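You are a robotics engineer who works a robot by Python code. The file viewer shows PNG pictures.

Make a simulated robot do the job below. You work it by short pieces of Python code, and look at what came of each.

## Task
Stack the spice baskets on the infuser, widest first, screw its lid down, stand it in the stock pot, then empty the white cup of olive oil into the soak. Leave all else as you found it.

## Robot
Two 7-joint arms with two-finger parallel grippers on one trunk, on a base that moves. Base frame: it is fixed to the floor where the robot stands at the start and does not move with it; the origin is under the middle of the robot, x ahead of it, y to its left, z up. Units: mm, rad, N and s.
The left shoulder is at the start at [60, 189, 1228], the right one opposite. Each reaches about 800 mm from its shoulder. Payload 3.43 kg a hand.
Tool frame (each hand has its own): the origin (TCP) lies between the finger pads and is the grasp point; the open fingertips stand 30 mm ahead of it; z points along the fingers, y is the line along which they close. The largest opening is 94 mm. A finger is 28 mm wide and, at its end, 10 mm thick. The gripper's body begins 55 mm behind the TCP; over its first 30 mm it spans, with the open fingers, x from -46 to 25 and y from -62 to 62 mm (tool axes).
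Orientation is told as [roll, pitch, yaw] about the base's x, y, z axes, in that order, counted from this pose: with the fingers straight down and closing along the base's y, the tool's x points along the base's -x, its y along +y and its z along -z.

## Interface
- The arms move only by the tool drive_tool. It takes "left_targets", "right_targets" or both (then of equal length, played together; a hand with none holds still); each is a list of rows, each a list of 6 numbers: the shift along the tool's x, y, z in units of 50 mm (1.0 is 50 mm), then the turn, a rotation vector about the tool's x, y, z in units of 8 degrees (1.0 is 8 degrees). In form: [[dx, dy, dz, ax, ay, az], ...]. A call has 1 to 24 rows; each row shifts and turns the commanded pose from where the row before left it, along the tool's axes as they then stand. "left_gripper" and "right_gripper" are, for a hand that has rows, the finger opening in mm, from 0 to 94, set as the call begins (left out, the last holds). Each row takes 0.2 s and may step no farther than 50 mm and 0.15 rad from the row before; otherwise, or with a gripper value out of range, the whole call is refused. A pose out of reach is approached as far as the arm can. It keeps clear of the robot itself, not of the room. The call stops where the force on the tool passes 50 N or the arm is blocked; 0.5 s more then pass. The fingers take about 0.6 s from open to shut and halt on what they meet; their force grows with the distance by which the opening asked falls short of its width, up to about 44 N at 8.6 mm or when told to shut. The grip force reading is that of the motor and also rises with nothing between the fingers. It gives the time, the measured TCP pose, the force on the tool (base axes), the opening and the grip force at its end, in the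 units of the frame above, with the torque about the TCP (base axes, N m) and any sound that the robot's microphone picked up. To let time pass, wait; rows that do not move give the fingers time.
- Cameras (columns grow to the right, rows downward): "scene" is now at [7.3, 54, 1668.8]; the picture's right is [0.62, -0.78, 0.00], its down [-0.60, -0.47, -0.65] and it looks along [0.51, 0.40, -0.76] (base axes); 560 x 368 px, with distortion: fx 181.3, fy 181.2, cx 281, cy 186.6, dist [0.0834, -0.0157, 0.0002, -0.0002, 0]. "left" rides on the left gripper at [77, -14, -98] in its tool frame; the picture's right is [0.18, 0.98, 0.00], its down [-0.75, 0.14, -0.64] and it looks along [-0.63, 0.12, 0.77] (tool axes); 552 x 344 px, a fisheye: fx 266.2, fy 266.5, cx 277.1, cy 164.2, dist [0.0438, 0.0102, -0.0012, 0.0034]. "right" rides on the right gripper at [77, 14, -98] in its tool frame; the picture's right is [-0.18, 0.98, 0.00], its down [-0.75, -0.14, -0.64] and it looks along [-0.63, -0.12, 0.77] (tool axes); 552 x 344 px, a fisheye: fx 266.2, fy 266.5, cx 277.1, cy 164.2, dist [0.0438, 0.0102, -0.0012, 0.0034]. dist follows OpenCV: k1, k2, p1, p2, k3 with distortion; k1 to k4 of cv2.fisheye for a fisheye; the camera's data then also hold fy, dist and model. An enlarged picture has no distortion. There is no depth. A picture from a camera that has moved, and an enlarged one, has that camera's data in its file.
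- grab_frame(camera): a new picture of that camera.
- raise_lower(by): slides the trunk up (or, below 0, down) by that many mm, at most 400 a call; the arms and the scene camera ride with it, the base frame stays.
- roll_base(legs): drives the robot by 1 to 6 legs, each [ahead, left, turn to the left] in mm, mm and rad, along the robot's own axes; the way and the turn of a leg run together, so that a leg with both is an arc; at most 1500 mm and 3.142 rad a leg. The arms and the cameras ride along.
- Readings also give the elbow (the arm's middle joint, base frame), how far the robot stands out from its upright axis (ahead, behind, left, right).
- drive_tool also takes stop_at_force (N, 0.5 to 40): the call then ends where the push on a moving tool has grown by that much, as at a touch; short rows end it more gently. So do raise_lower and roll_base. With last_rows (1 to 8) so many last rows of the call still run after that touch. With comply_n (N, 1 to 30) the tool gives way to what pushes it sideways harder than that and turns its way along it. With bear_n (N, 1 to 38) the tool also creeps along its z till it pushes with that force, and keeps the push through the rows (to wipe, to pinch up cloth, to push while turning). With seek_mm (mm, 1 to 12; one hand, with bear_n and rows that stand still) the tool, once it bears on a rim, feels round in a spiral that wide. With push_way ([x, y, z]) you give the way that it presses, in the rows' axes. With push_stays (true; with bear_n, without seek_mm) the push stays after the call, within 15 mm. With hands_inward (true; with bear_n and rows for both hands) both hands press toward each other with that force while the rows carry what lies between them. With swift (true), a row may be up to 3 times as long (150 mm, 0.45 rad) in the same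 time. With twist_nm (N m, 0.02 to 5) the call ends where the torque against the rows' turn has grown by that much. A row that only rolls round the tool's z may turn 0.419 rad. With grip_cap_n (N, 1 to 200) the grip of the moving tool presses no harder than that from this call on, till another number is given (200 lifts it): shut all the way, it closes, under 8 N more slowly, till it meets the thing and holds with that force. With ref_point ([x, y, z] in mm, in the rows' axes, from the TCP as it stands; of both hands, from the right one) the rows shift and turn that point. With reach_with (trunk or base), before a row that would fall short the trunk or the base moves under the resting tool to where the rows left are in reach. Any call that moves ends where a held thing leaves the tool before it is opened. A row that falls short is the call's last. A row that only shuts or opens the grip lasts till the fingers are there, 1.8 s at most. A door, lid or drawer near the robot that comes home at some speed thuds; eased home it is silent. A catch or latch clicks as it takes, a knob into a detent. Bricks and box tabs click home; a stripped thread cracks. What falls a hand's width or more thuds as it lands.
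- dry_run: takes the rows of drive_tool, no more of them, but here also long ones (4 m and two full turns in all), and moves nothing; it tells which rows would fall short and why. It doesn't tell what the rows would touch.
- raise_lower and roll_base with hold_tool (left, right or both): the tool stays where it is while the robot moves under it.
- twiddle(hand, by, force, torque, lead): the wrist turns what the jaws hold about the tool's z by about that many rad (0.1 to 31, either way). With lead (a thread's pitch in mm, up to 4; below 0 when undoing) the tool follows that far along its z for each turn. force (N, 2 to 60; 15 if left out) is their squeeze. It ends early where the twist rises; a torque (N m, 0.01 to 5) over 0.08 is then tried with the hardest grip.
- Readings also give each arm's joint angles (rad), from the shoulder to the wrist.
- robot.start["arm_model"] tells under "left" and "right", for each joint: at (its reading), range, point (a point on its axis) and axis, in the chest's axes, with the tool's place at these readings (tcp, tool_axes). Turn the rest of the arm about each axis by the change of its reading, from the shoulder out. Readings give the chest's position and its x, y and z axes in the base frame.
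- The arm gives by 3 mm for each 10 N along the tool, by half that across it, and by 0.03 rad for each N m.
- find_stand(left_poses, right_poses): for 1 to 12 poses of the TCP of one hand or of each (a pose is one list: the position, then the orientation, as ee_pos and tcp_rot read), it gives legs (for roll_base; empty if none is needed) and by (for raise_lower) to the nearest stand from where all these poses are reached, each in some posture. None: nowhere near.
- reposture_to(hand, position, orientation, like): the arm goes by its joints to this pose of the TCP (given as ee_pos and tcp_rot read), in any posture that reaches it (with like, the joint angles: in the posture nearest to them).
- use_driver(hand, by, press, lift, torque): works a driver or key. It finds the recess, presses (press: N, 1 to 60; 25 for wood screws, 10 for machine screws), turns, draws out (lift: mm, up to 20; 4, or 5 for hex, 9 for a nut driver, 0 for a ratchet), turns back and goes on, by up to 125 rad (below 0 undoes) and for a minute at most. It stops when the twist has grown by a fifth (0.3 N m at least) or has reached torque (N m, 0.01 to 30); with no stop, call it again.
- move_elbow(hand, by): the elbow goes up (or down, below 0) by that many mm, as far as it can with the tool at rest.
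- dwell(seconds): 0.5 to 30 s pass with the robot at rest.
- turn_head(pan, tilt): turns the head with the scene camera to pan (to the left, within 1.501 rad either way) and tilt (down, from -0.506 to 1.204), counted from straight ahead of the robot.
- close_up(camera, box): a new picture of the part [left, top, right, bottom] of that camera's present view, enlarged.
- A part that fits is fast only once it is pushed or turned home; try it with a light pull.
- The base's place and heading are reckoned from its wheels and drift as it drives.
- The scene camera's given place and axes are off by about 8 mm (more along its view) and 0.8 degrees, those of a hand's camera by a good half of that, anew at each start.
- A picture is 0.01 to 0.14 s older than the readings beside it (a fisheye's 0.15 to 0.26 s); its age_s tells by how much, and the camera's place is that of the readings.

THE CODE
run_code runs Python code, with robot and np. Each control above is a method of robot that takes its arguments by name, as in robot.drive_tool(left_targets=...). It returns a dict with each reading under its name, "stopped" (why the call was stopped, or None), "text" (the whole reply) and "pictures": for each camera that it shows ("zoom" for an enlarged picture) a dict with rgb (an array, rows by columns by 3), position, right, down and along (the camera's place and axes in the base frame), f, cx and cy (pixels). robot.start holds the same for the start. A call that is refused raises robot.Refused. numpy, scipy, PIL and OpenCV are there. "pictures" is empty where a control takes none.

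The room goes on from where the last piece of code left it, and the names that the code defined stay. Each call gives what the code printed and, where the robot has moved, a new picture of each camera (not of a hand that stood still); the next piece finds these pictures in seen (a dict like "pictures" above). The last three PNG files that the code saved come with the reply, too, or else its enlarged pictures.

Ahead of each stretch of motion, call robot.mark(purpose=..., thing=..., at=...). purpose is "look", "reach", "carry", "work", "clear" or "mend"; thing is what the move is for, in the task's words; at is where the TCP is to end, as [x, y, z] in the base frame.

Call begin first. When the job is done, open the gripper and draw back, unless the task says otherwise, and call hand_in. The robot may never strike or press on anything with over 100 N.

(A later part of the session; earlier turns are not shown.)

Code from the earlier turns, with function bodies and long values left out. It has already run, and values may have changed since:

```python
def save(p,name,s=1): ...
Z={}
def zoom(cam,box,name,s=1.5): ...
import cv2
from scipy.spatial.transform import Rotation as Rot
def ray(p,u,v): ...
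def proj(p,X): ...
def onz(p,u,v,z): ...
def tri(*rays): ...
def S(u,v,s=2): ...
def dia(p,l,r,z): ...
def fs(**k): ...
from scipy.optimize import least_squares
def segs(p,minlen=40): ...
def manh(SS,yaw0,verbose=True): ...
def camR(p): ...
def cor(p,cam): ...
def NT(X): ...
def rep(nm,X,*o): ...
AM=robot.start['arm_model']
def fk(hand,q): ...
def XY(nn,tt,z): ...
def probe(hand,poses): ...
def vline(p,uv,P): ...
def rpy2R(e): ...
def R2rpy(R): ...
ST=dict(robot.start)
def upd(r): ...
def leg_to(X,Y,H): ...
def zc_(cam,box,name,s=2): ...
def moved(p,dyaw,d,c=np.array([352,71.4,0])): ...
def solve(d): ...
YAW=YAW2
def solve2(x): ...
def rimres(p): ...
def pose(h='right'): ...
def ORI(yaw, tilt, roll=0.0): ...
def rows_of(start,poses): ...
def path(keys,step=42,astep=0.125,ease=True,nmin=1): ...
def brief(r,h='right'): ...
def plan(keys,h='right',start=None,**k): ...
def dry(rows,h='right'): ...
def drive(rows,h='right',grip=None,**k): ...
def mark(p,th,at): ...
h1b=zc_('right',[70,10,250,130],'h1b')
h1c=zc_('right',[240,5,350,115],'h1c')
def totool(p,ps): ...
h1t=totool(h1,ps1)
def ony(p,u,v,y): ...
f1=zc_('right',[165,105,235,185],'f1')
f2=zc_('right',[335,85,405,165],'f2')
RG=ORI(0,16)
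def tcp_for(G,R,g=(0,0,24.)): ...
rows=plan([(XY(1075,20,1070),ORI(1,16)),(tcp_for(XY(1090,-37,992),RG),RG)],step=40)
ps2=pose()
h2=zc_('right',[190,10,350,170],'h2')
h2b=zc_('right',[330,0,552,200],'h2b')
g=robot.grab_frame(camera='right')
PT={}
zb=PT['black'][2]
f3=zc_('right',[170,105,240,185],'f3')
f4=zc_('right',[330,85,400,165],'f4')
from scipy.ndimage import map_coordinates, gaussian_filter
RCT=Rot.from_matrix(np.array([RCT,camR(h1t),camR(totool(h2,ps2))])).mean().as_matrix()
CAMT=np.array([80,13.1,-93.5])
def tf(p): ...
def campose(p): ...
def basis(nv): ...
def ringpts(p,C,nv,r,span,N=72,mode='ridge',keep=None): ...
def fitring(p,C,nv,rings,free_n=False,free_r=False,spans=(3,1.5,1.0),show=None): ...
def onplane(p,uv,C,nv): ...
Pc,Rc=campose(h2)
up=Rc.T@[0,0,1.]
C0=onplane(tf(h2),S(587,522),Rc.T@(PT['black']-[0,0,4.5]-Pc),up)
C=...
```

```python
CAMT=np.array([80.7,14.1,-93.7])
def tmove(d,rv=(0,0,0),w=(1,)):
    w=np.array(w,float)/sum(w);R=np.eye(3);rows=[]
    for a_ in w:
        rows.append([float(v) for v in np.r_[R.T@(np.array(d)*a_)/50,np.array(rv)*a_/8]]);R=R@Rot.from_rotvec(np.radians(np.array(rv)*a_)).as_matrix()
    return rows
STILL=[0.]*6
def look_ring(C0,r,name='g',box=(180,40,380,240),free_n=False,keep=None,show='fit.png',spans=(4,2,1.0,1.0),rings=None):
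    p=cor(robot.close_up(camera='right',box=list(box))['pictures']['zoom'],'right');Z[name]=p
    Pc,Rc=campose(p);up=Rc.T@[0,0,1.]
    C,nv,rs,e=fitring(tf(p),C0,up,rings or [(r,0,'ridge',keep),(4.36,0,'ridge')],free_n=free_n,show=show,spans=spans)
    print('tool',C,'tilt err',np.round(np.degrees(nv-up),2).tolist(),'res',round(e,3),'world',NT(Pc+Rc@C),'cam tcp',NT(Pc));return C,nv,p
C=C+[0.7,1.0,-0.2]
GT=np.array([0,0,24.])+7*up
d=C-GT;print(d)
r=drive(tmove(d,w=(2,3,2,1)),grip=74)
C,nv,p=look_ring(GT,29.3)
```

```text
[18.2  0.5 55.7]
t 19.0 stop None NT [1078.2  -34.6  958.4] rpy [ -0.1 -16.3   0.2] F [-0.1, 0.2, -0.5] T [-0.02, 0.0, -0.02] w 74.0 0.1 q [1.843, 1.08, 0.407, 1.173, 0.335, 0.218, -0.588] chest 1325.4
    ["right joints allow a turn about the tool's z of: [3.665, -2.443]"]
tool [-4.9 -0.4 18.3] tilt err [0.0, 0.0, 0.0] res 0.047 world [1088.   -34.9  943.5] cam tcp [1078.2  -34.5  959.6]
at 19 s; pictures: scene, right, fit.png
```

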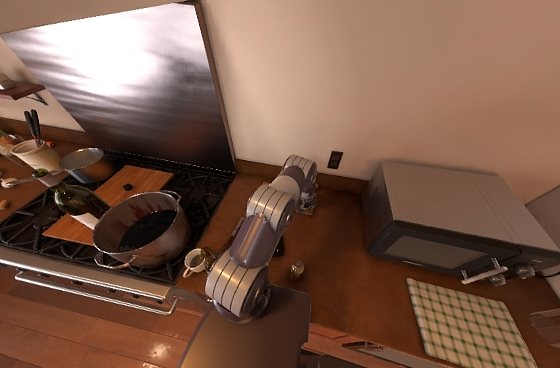

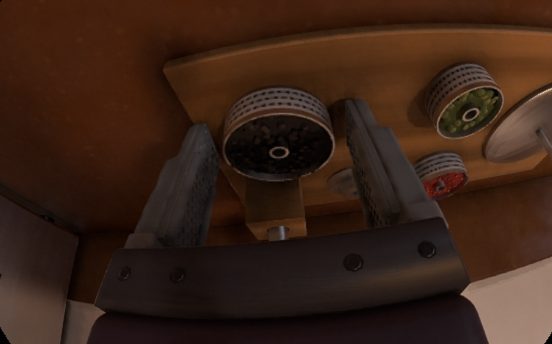

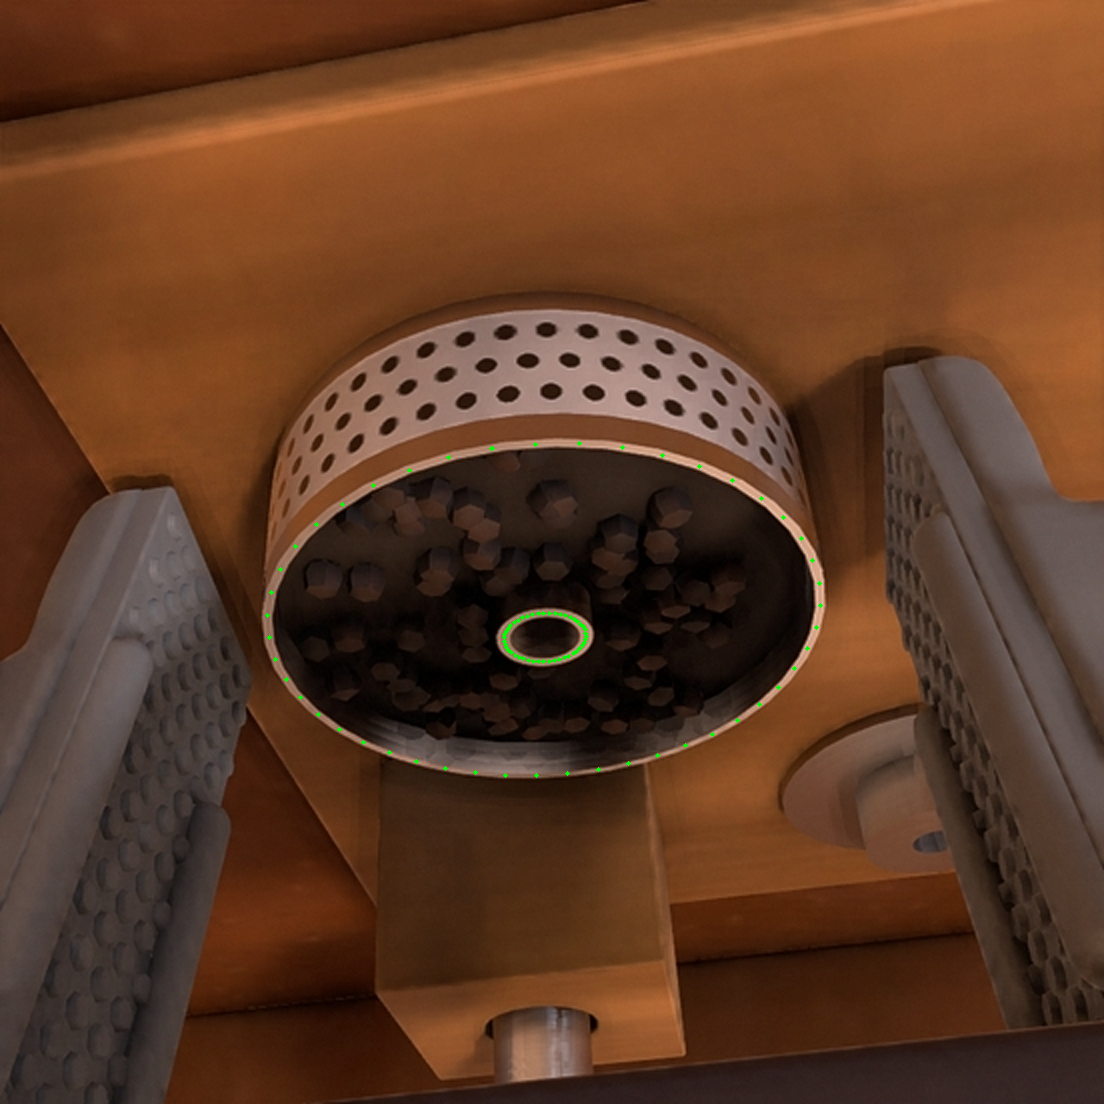

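```python
r=drive([STILL],grip=0,grip_cap_n=20)
C,nv,p=look_ring(C,29.3,free_n=True,show=None)
Pc,Rc=campose(p)
POST=Pc+Rc@C+(PT['post top']-PT['black']);print('post top',NT(POST))
CB=C-20*nv   # basket bottom in tool
Pn,Rn=pose()
goal=POST+[0,0,9]-Rn@CB+(Pn-Pc)*0.5
mark('carry','widest spice basket',POST+[0,0,-84]-Rn@CB)
keys=[(Pn+XY(-4,3,40),Rn),(goal+XY(-20,-125,5),Rn),(goal+XY(-3,-40,8),Rn),(goal,Rn)]
rows=plan(keys,step=32)+[STILL];dry(rows)
if 55<r['right_width']<62:
    r=drive(rows)
    C,nv,p=look_ring(C,29.3,free_n=True,box=(180,10,380,210))
```

```text
t 20.3 stop None NT [1078.6  -35.1  958.3] rpy [ -0.2 -16.2   0.2] F [0.4, 0.1, 0.5] T [0.0, 0.02, -0.01] w 59.0 17.3 q [1.845, 1.086, 0.4, 1.171, 0.323, 0.223, -0.576] chest 1325.4
    ["right joints allow a turn about the tool's z of: [3.665, -2.443]"]
tool [-1.6  1.  13.2] tilt err [1.82, 0.39, -0.49] res 0.164 world [1084.8  -33.8  946.2] cam tcp [1079.6  -34.7  958.5]
post top [1118.1  172.8 1016.6]
11 rows: every row is in reach
t 23.0 stop None NT [1113.4  172.  1057.1] rpy [ -0.2 -16.2   0.2] F [-0.1, 0.1, -0.5] T [0.0, -0.02, -0.05] w 59.0 17.6 q [1.398, 0.92, 0.298, 1.248, -0.134, 0.403, 0.291] chest 1326.2
    ["right joints allow a turn about the tool's z of: [2.618, -3.316]"]
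tool [-6.3  0.1 16.9] tilt err [0.02, -0.05, -0.01] res 0.026 world [1123.6  172.5 1043.4] cam tcp [1112.9  172.5 1057.9]
at 23 s; pictures: scene, right, fit.png
```

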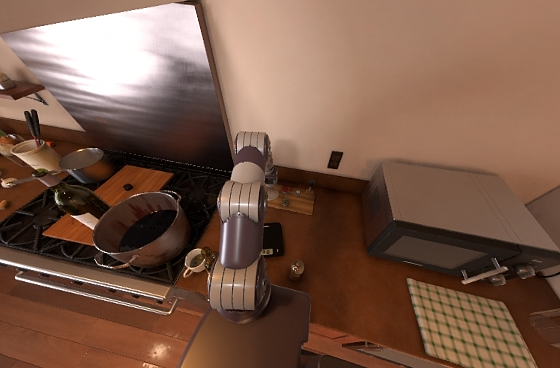

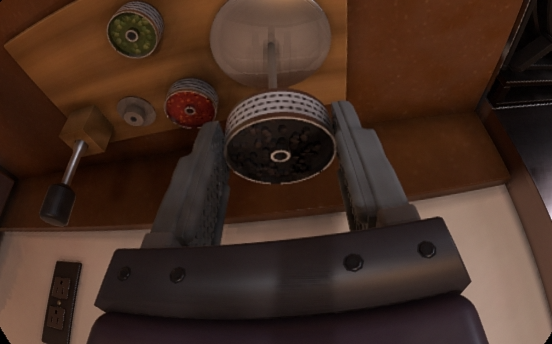

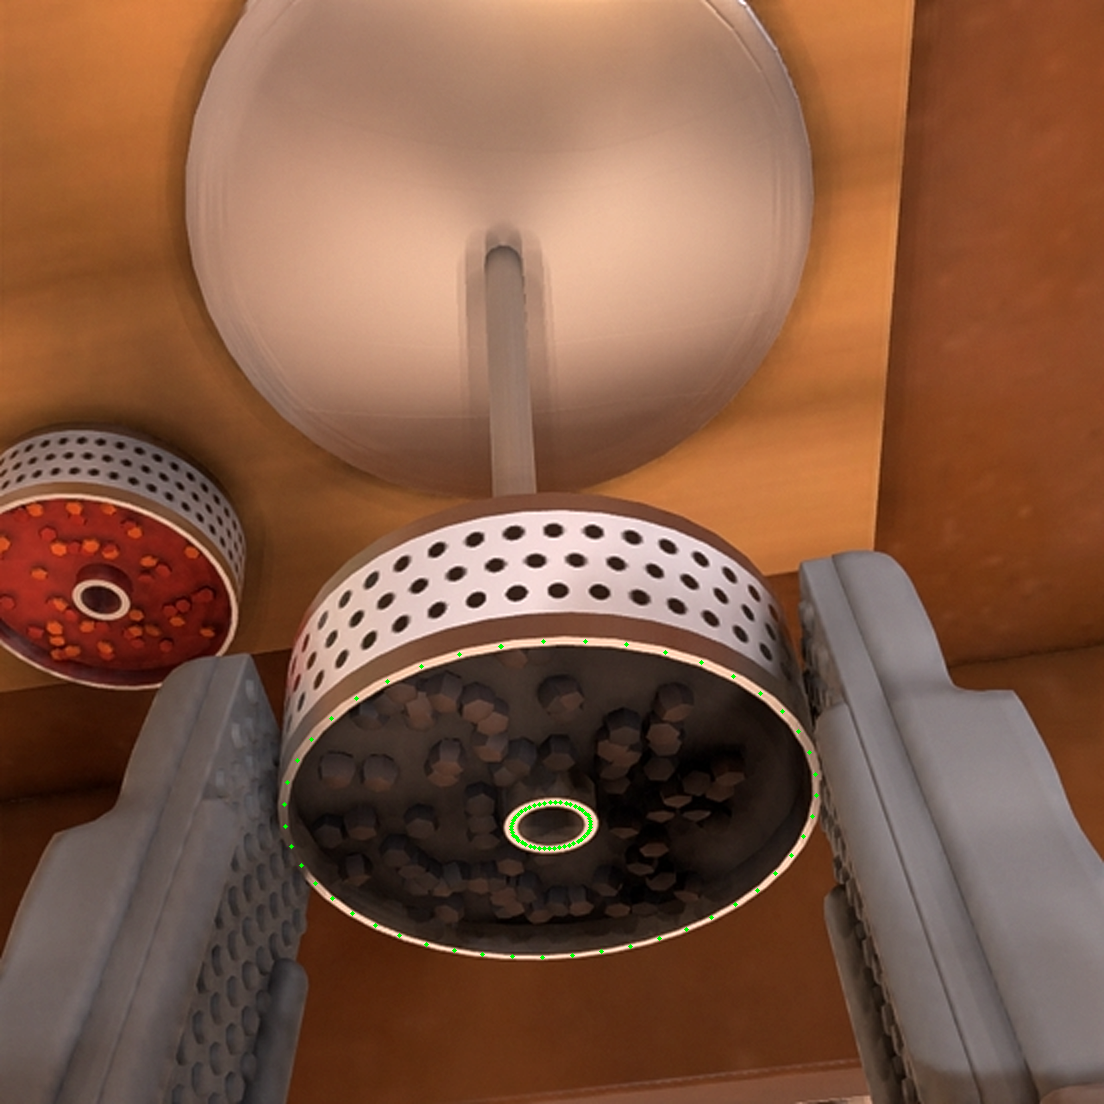

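```python
def shifted(p,dp,dr=(0,0,0)):
    q=dict(p);R=Rot.from_rotvec(np.radians(dr)).as_matrix()@camR(p);q['right'],q['down'],q['along']=R.T;q['position']=p['position']+np.array(dp);return q
UP=np.array([0,0,1.])
def hub(p,X,r,rh=4.36):
    C,nv,rs,e=fitring(p,X,UP,[(r,0,'ridge'),(rh,0,'ridge')],spans=(3,2,1,1));return C,e
def start_at(p,uv,z): return onz(p,*S(*uv),z)
zb=PT['black'][2]
Cb,e=hub(h2,start_at(h2,(587,522),zb),29.3);print('black h2',NT(Cb),e)
Cb1,e=hub(h1b,start_at(h1b,(358,591),zb),29.3);print('black h1',NT(Cb1),e)
for nm,p_,uv,r_ in [('green h2',h2b,(343,481),20.5),('green h1',h1b,(812,473),20.5),('red h1',h1b,(990,796),24.9)]:
    ref=Cb if 'h2' in nm else Cb1
    Cx,e=hub(p_,start_at(p_,uv,ref[2]),r_);o=p_['position'];k=(ref[2]-o[2])/(Cx[2]-o[2])
    print(nm,'r',round(r_*k,2),'rel',NT(o+(Cx-o)*k-ref),e)
# view 2 shifted so black agrees
h2s=shifted(h2,Cb1-Cb);h2bs=shifted(h2b,Cb1-Cb)
for k,o1,o2 in [('black',(h1b,358,591),(h2s,587,522)),('green',(h1b,812,473),(h2bs,343,481)),('red',(h1b,990,796),(h2bs,273,753)),('lid',(h1b,743,808),(h2s,1016,869)),('post top',(h1c,610,1019),(h2bs,966,812)),('post foot',(h1c,533,543),(h2bs,665,554)),('bc2',(h1c,967,963),(h2bs,671,722)),('thread end',(h1c,594,925),(h2bs,897,762))]:
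    X,e=tri(*[ray(p,*S(u,v)) for p,u,v in (o1,o2)]);print(k,NT(X-Cb1),e)
g1=zc_('right',[100,0,340,135],'g1')
g2=zc_('right',[215,0,335,100],'g2')
```

```text
black h2 [1093.2  -35.6  950.6] 0.054931162926578736
black h1 [1091.   -34.1  950.5] 0.048529047910408796
green h2 r 20.38 rel [-12.1 106.6   0. ] 0.04214853721169254
green h1 r 20.35 rel [-11.8 106.3   0. ] 0.029534722520540235
red h1 r 24.86 rel [ 76.6 118.9   0. ] 0.044178747154472564
black [-0.1  0.  -0.1] [0.0, 0.0]
green [-12.3 106.4   0.3] [0.1, 0.1]
red [ 76.1 119.2   0.4] [0.0, 0.0]
lid [77.1 49.4 -7.7] [0.0, 0.0]
post top [ 32.4 205.5  70.7] [0.4, 0.4]
post foot [ 32.9 205.4 -12.4] [0.1, 0.1]
bc2 [116.1 269.3 -19.7] [0.1, 0.1]
thread end [ 33.  205.3  56.9] [0.3, 0.3]
at 23 s; pictures: g1.png, g2.png
```

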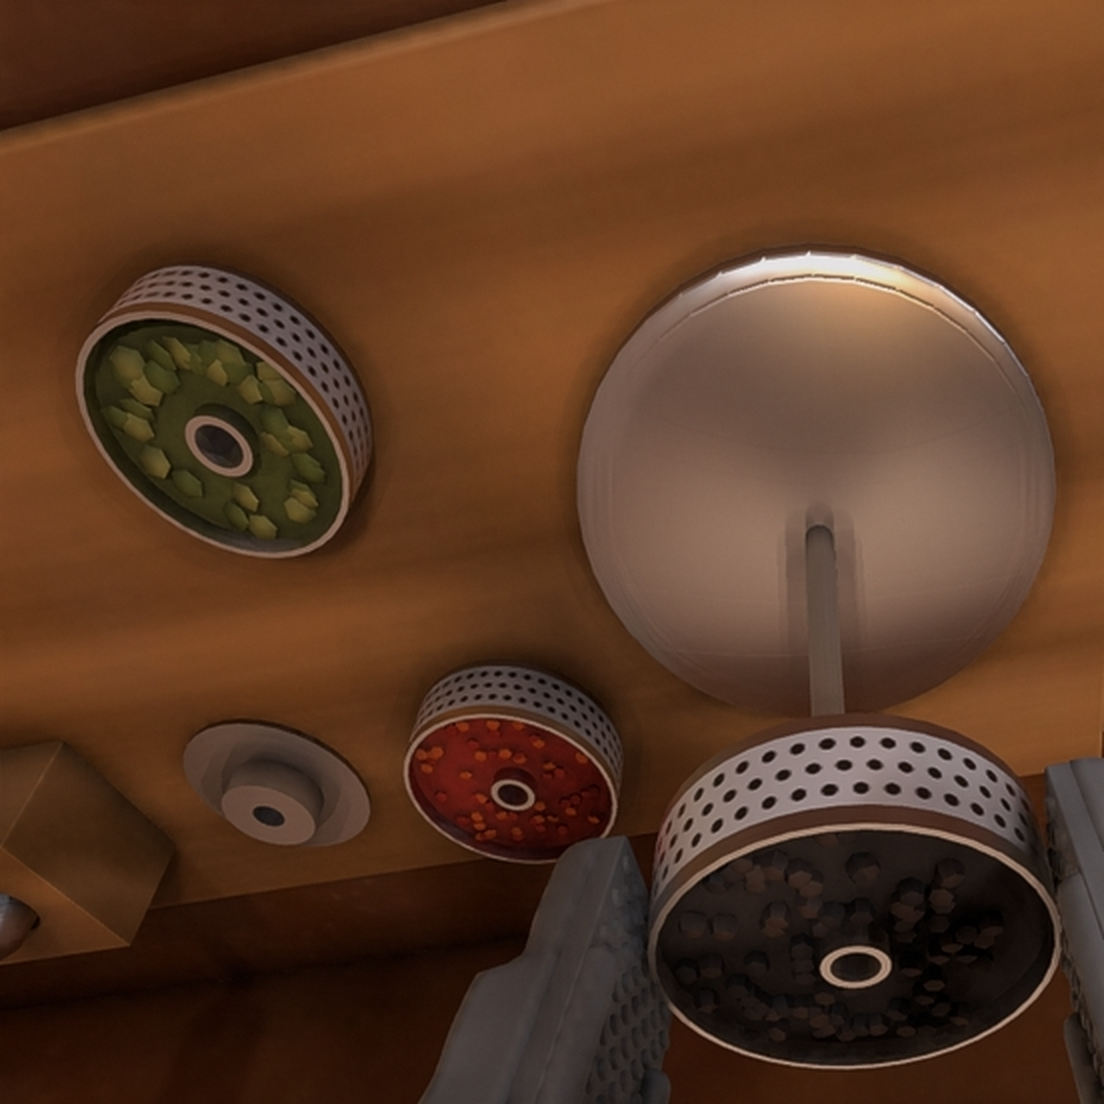

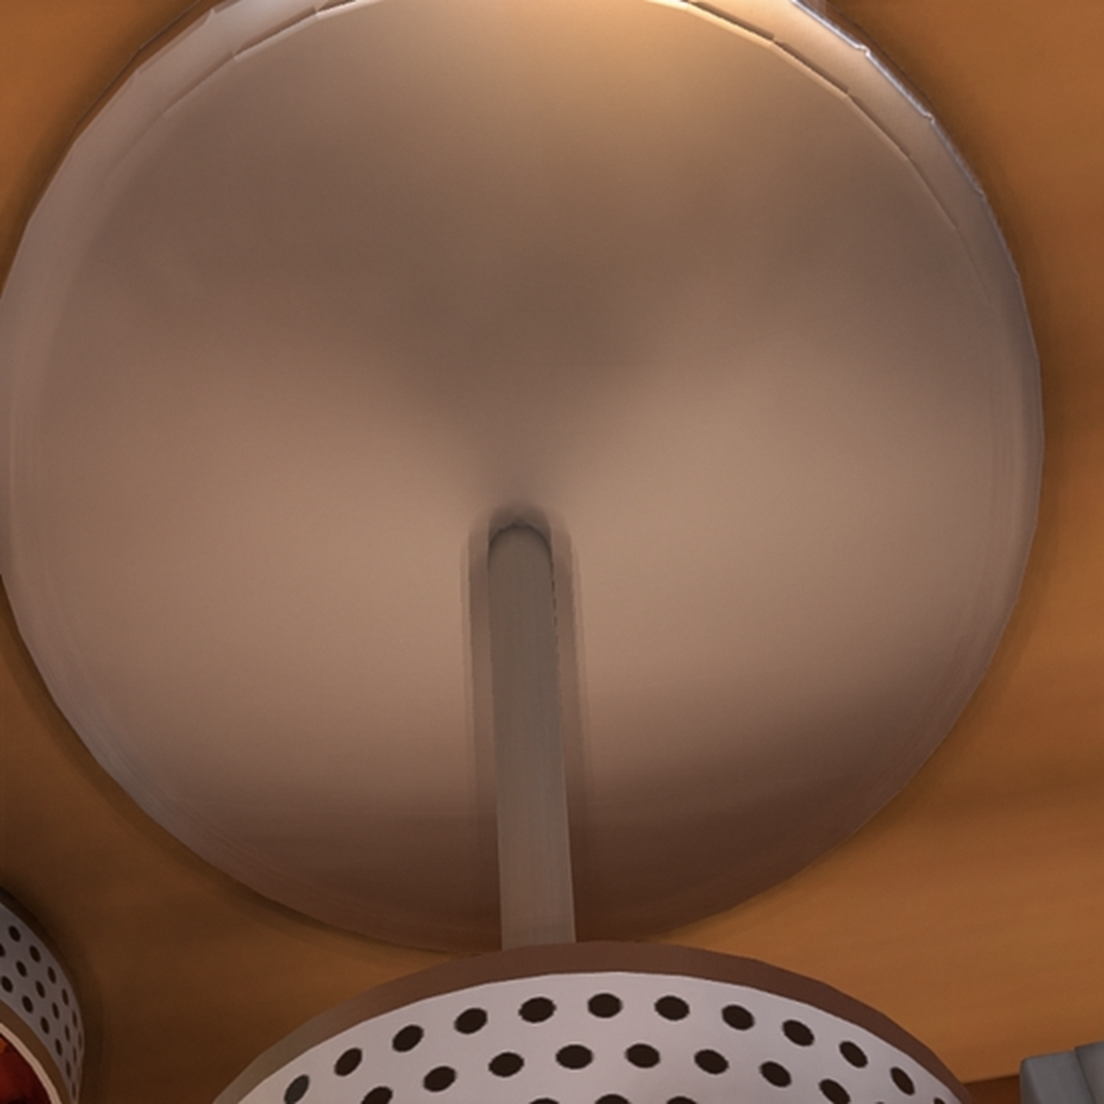

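```python
REL=dict(green=XY(-12,106.4,0),red=XY(76.4,119.1,0),lid=XY(77.1,49.4,-7.7),foot=XY(32.8,205.4,-12.4),top=XY(32.8,205.4,70.7))
Cg,e=hub(g1,start_at(g1,(218,445),zb),20.36);print('green',NT(Cg),e,NT(Cg-REL['green']))
Cr,e=hub(g1,start_at(g1,(513,793),zb),24.86);print('red',NT(Cr),e,NT(Cr-REL['red']))
O=((Cg-REL['green'])+(Cr-REL['red']))/2
print('lid',NT(onz(g1,*S(267,816),O[2]-7.7)-REL['lid']))
F=onz(g2,*S(520,553),O[2]-12.4);print('foot',NT(F),NT(O+REL['foot']))
Pc,Rc=campose(g1)
Bw=g1['position']+Rc@(C-CAMT);print('basket top',NT(Bw))
o,d=ray(g2,*S(538,930));X,e=tri((o,d),(F,UP));print('post line',NT(X),e)
print('bottom',vline(g2,S(600,941),Bw+XY(-29.9,0,0)))
```

```text
green [1080.3   71.   950.5] 0.014483873281832427 [1092.3  -35.4  950.5]
red [1168.5   83.7  950.9] 0.016873627907027622 [1092.1  -35.4  950.9]
lid [1091.9  -35.5  950.7]
foot [1124.9  170.7  938.3] [1125.   170.   938.3]
basket top [1126.   172.4 1048.5]
post line [1124.9  170.6  992. ] [0.1, 0.1]
bottom (np.float64(1028.6011492655264), [2.9, 2.9])
at 23 s; pictures: none, as the robot has not moved
```

```python
def wmove(dw,w=(1,),R=None):
    R=pose()[1] if R is None else R
    return tmove(R.T@np.array(dw),w=w)
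def snap(box,name='g',show=False):
    p=cor(robot.close_up(camera='right',box=list(box))['pictures']['zoom'],'right');Z[name]=p
    if show: save(p,name+'.png',2)
    return p
def held_world(p,C): return p['position']+campose(p)[1]@(C-CAMT)
def off1(C):
    p=snap([100,0,340,135],show=True)
    Cg,e1=hub(p,O+REL['green'],20.36);Cr,e2=hub(p,O+REL['red'],24.86)
    O2=((Cg-REL['green'])+(Cr-REL['red']))/2
    d=O2+REL['top']+XY(-.1,.4,0)-(held_world(p,C)-20*UP)
    print('tip - bore',NT(d),round(e1,3),round(e2,3),NT(Cg-REL['green']-Cr+REL['red']));return d
r=drive(wmove(XY(-1.1,-1.9,-4))+[STILL])
d=off1(C)
```

```text
t 24.3 stop None NT [1110.3  169.7 1054. ] rpy [ -0.3 -16.1   0.2] F [0.4, 0.2, -0.7] T [0.01, 0.03, 0.02] w 59.0 17.0 q [1.403, 0.918, 0.304, 1.255, -0.134, 0.391, 0.288] chest 1326.2
    ["right joints allow a turn about the tool's z of: [2.618, -3.316]"]
tip - bore [ 0.6  0.  -4.3] 0.026 0.029 [ 0.1 -0.1 -0.3]
at 24 s; pictures: scene, g.png
```

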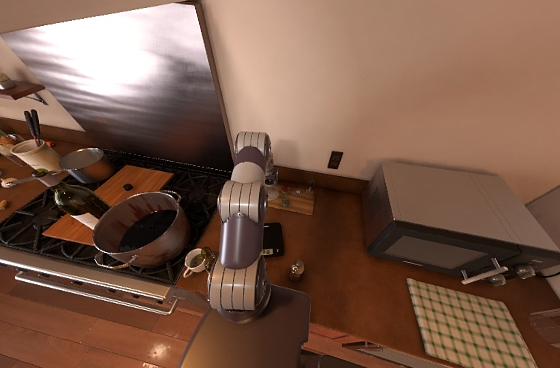

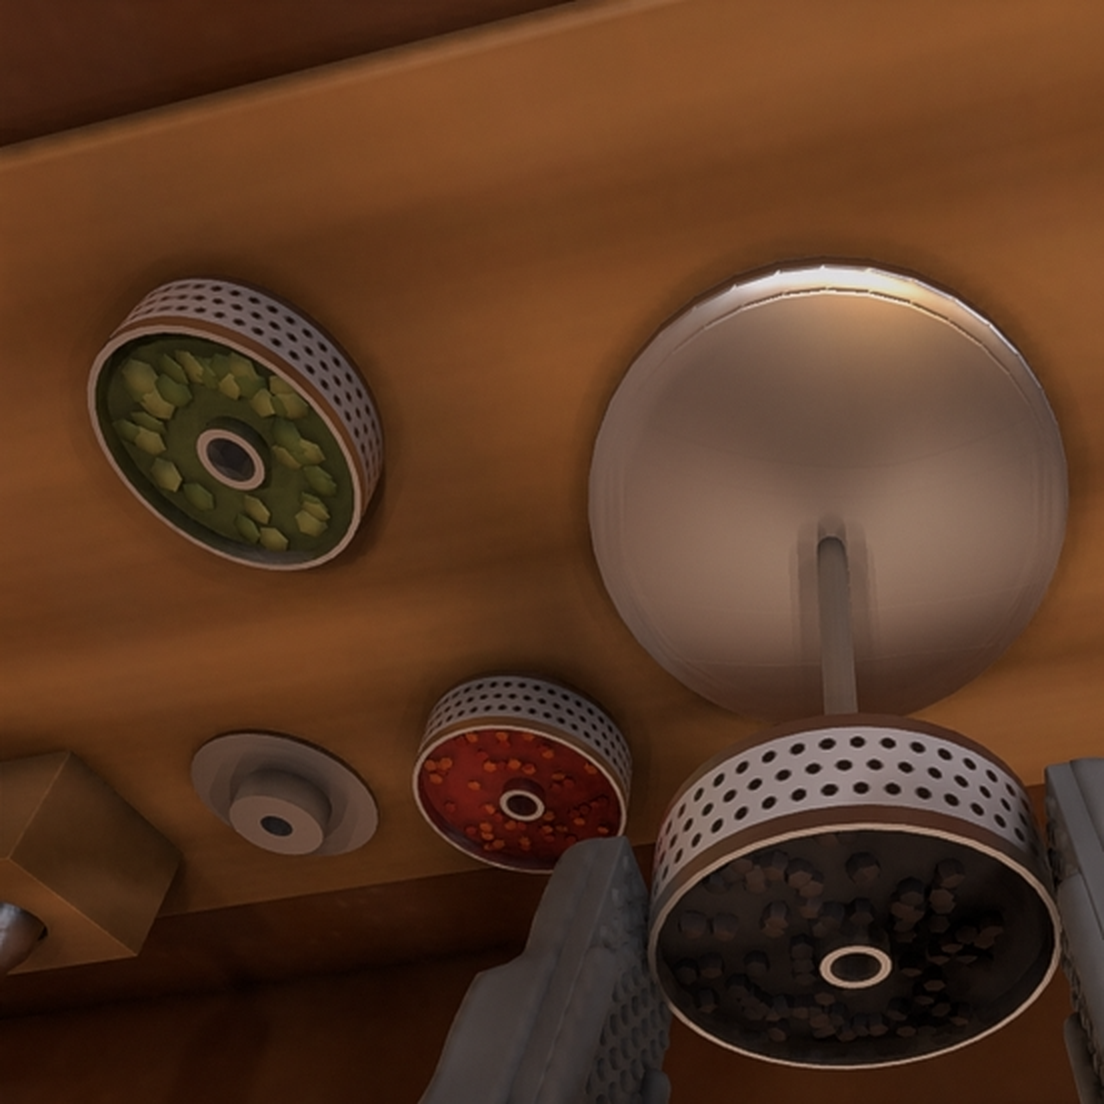

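```python
r=drive(wmove(XY(0.5,0,-86),w=(1,1,2,3,3,3,2,1)),stop_at_force=5)
C2,nv,p=look_ring(C,29.3,free_n=True,box=(180,40,380,240),spans=(1.5,1,1))
```

```text
t 28.1 stop None NT [1111.2  170.3  969.2] rpy [ -0.3 -16.1   0.2] F [0.0, -0.4, -0.8] T [-0.04, 0.01, -0.02] w 59.0 17.0 q [1.401, 1.14, 0.319, 1.103, -0.173, 0.307, 0.33] chest 1326.2
    ["right joints allow a turn about the tool's z of: [2.618, -3.316]"]
tool [-6.4  0.1 16.9] tilt err [-0.05, 0.11, 0.01] res 0.024 world [1122.6  170.7  956. ] cam tcp [1111.8  170.6  970.6]
at 28 s; pictures: scene, right, fit.png
```

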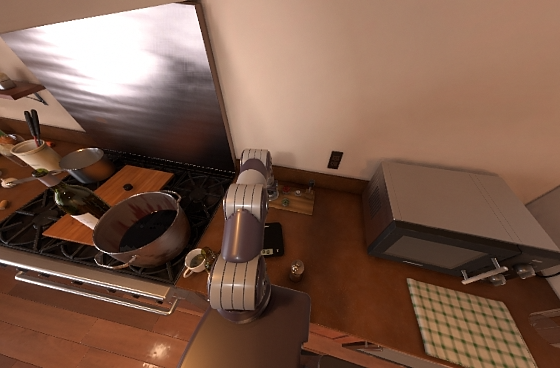

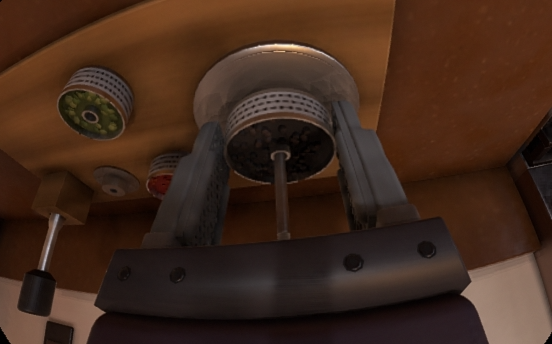

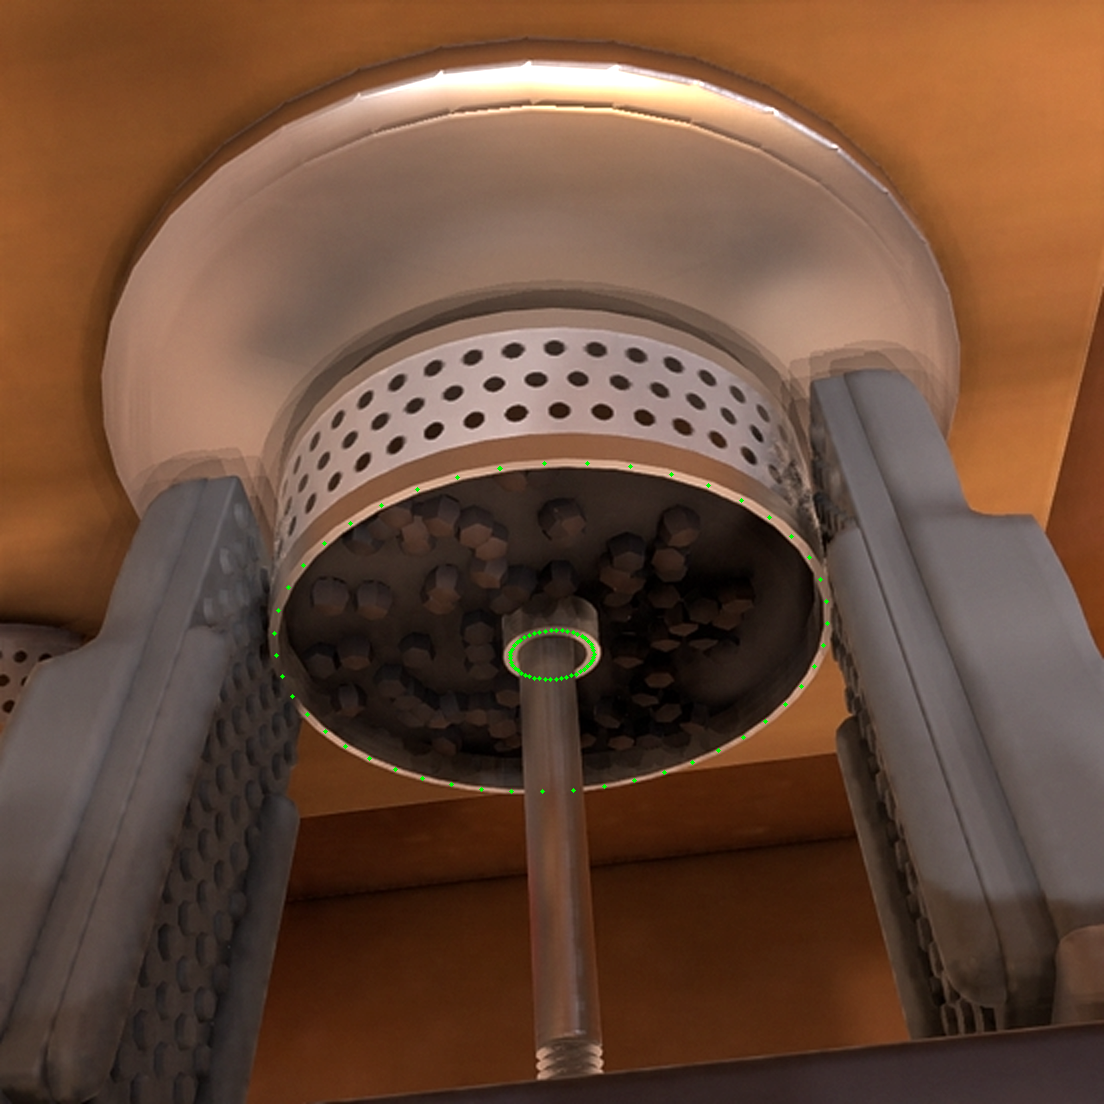

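```python
st=pose()
for nn in (1135,1123,1110,1095):
    for zz in (1060,1035):
        rows=rows_of(st,[(XY(1080,171,1100),ORI(0,10)),(XY(nn,171,zz),ORI(0,0))])
        print(nn,zz,robot.dry_run(right_targets=rows)['text'])
print('shoulder',NT(np.array(ST['chest position'])+np.array(ST['chest axes']).T@np.array(AM['right']['point'][1])))
p=snap([30,20,260,230]);Cg,e1=hub(p,O+REL['green'],20.36);print(NT(Cg),e1,NT(held_world(p,C)), 'gap',held_world(p,C)[2]-20-(Cg[2]-12.4))
```

```text
1135 1060 every row is in reach
1135 1035 every row is in reach
1123 1060 every row is in reach
1123 1035 every row is in reach
1110 1060 every row is in reach
1110 1035 every row is in reach
1095 1060 every row is in reach
1095 1035 every row is in reach
shoulder [ 581.9   86.  1326.3]
[1077.3   77.   954.9] 0.4719538125212335 [1124.9  170.6  961.2] gap -1.3337225970640247
at 28 s; pictures: scene, 119_zoom.png
```

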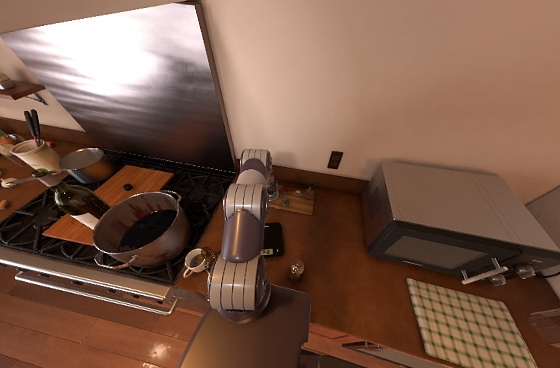

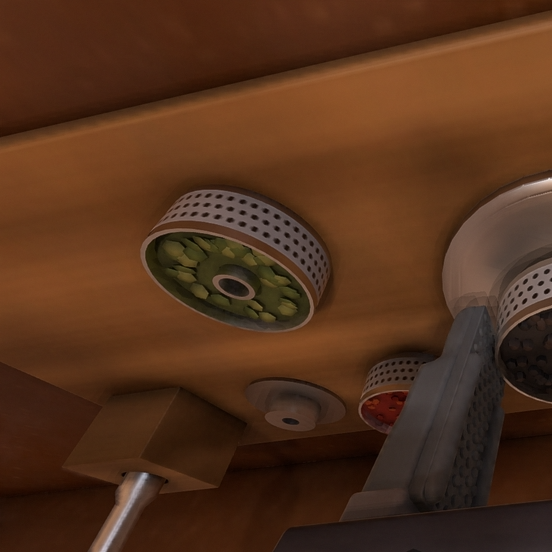

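```python
r=drive(wmove([0,0,-3.2],w=(1,1)),stop_at_force=3)
Pn,Rn=pose()
POST=XY(1122.6,170.7,1016)
RED=XY(1166.2,84.4,945.5)
mark('clear','widest spice basket',Pn+[0,0,85])
r=drive([STILL],grip=70)
mark('reach','middle (red) spice basket',RED-RG@GT)
hov=RED-RG@GT+[0,0,42]
keys=[(Pn+XY(3,0,55),RG),(Pn+XY(20,-15,92),RG),(hov+XY(-6,12,45),RG),(hov,RG)]
rows=plan(keys,step=36)+[STILL];dry(rows)
r=drive(rows,grip=68)
Pc,Rc=pose()
p=snap([180,10,380,210],show=True)
```

```text
t 28.8 stop None NT [1112.4  170.4  965.8] rpy [ -0.3 -16.1   0.2] F [-0.5, -0.5, -0.6] T [-0.01, 0.04, 0.0] w 59.0 17.4 q [1.401, 1.148, 0.319, 1.098, -0.175, 0.304, 0.332] chest 1326.2
    ["right joints allow a turn about the tool's z of: [2.618, -3.316]"]
t 29.4 stop None NT [1112.2  171.6  964.9] rpy [ -0.3 -16.1   0.2] F [0.3, -0.6, 0.4] T [0.03, -0.01, 0.01] w 70.0 0.1 q [1.4, 1.15, 0.319, 1.096, -0.175, 0.305, 0.332] chest 1326.2
    ["right joints allow a turn about the tool's z of: [2.618, -3.316]"]
8 rows: every row is in reach
t 31.4 stop None NT [1156.8   81.8 1003.7] rpy [ -0.1 -15.9  -0.1] F [0.1, -0.6, 0.5] T [0.0, 0.02, 0.04] w 68.3 0.0 q [1.585, 1.196, 0.215, 0.97, 0.0, 0.48, -0.005] chest 1326.2
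    ["right joints allow a turn about the tool's z of: [2.967, -2.967]"]
at 31 s; pictures: scene, right, g.png
```

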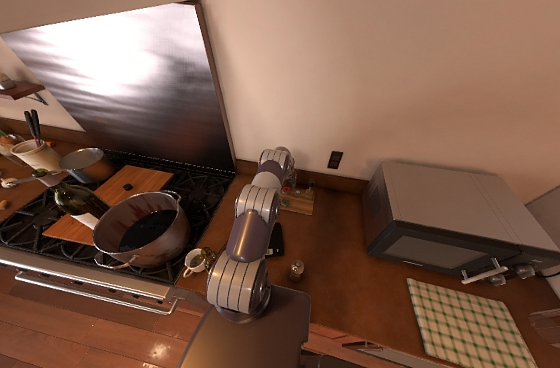

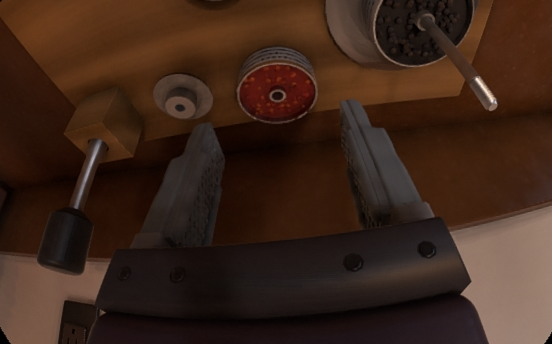

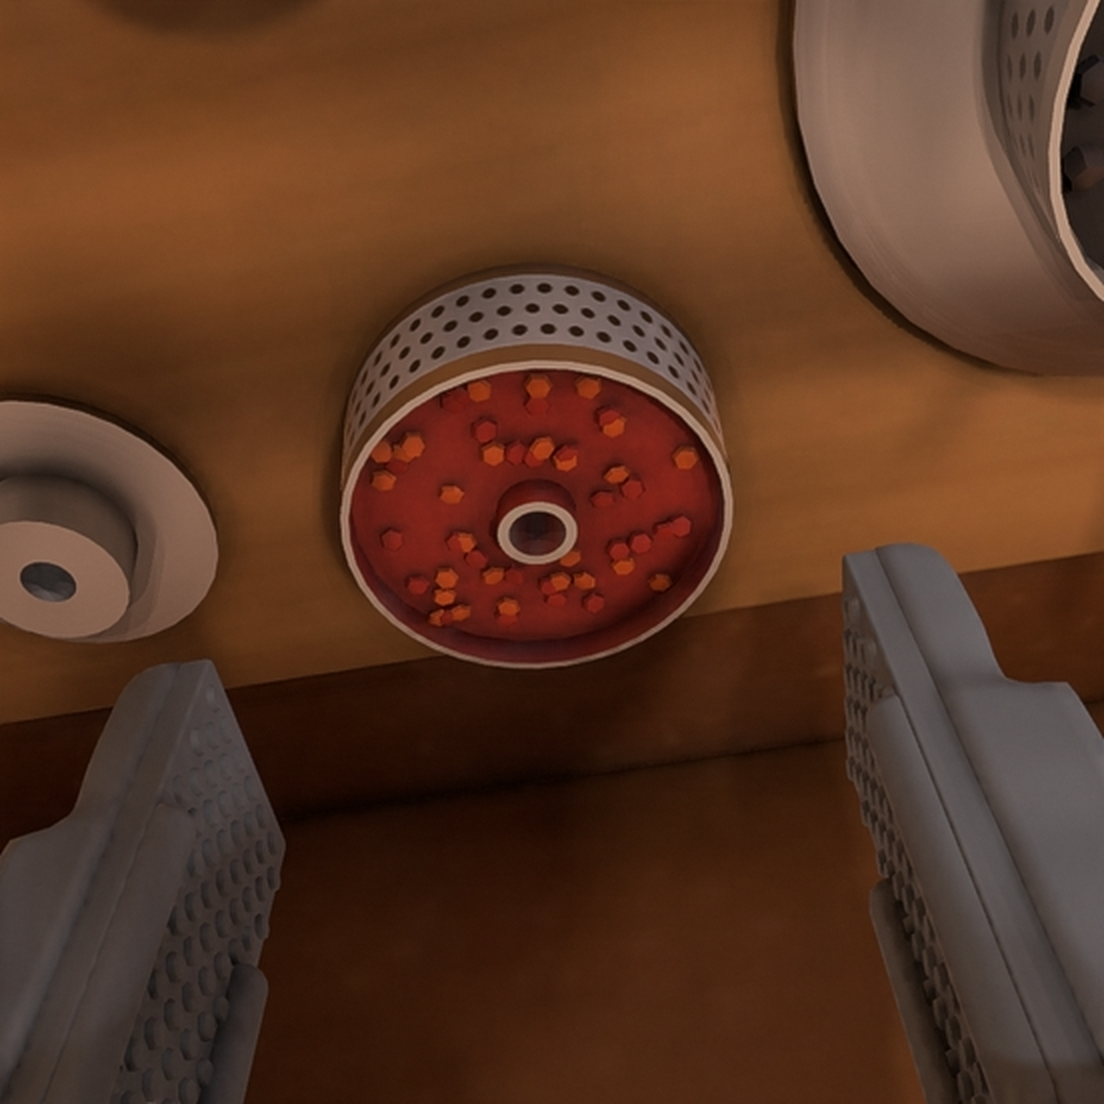

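```python
Pc,Rc=campose(p);up=Rc.T@UP
C0=onplane(tf(p),S(537,533),Rc.T@(RED-Pc),up)
C,nv,p=look_ring(C0,24.86,box=(180,10,380,210),show=None)
GT2=np.array([0,0,25.])+6.5*up
d=C-GT2;print(d)
r=drive(tmove(d,w=(2,3,2,1)),grip=61)
C,nv,p=look_ring(GT2,24.86,spans=(3,2,1,1));print('GT',GT2)
```

```text
tool [ 8.   1.2 60.2] tilt err [0.0, 0.0, 0.0] res 0.009 world [1166.4   83.5  944.9] cam tcp [1157.7   82.5 1005. ]
[ 9.7  1.2 41.4]
t 32.7 stop None NT [1162.3   82.8  959.2] rpy [  0.  -16.   -0.2] F [-0.4, 0.0, 0.5] T [0.02, 0.05, 0.03] w 61.0 0.0 q [1.583, 1.347, 0.19, 0.852, 0.002, 0.471, -0.003] chest 1326.2
    ["right joints allow a turn about the tool's z of: [2.967, -2.967]"]
tool [-0.6 -0.4 17.5] tilt err [0.0, 0.0, 0.0] res 0.01 world [1167.6   82.4  943.7] cam tcp [1162.2   82.8  960.4]
GT [-1.8 -0.  18.7]
at 33 s; pictures: scene, right, fit.png
```

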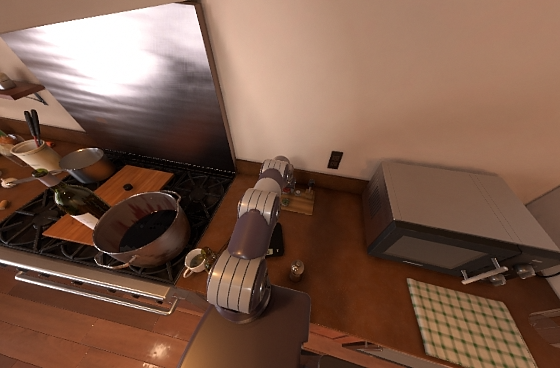

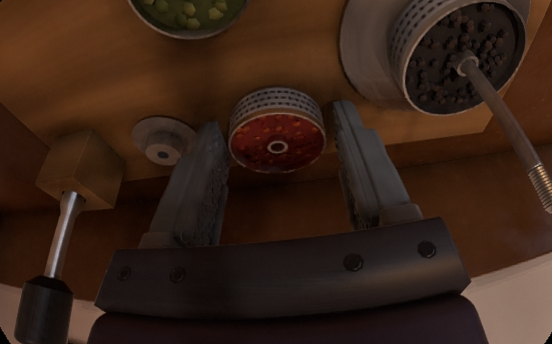

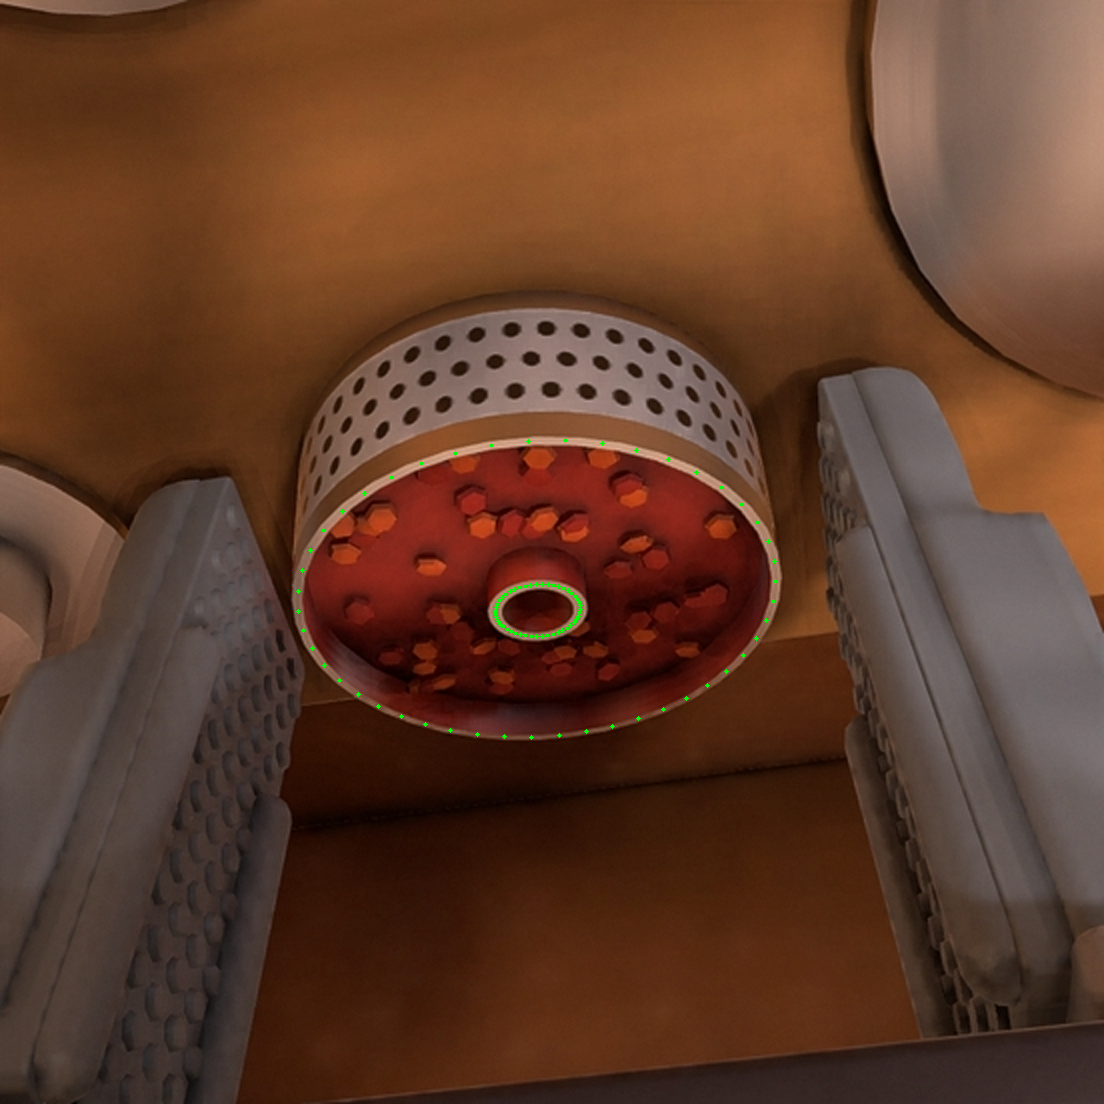

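```python
r=drive([STILL],grip=0,grip_cap_n=20)
Pn,Rn=pose()
rise=70.7+20+9
dw=REL['top']-REL['red'];dw[2]=rise
goal=Pn+dw
mark('carry','middle (red) spice basket',goal-[0,0,72])
keys=[(Pn+XY(0,0,55),Rn),(Pn+XY(-8,14,rise-2),Rn),(goal+XY(10,-22,4),Rn),(goal,Rn)]
rows=plan(keys,step=30)+[STILL]
if 47<r['right_width']<54:
    r=drive(rows)
    C,nv,p=look_ring(C+[-1.2,0.4,-1],24.86,free_n=True,box=(180,10,380,210),spans=(2,1.5,1,1))
    p2=snap([100,0,340,135],'g2',show=True)
```

```text
t 34.0 stop None NT [1162.1   83.   959.2] rpy [ -0.1 -16.3  -0.2] F [-0.3, 0.3, 0.7] T [-0.01, -0.01, 0.0] w 49.9 16.5 q [1.583, 1.344, 0.194, 0.857, 0.003, 0.463, -0.005] chest 1326.2
    ["right joints allow a turn about the tool's z of: [2.967, -2.967]"]
t 36.0 stop None NT [1117.4  170.7 1060.8] rpy [  0.2 -16.   -0.4] F [1.1, 0.3, 0.7] T [-0.01, 0.02, -0.04] w 49.9 17.5 q [1.407, 0.918, 0.304, 1.22, -0.106, 0.428, 0.265] chest 1326.4
    ["right joints allow a turn about the tool's z of: [2.618, -3.316]"]
tool [-0.8  0.  16.7] tilt err [0.2, -0.38, -0.06] res 0.023 world [1123.1  169.5 1045.3] cam tcp [1117.7  169.4 1061.1]
at 36 s; pictures: scene, right, fit.png, g2.png
```

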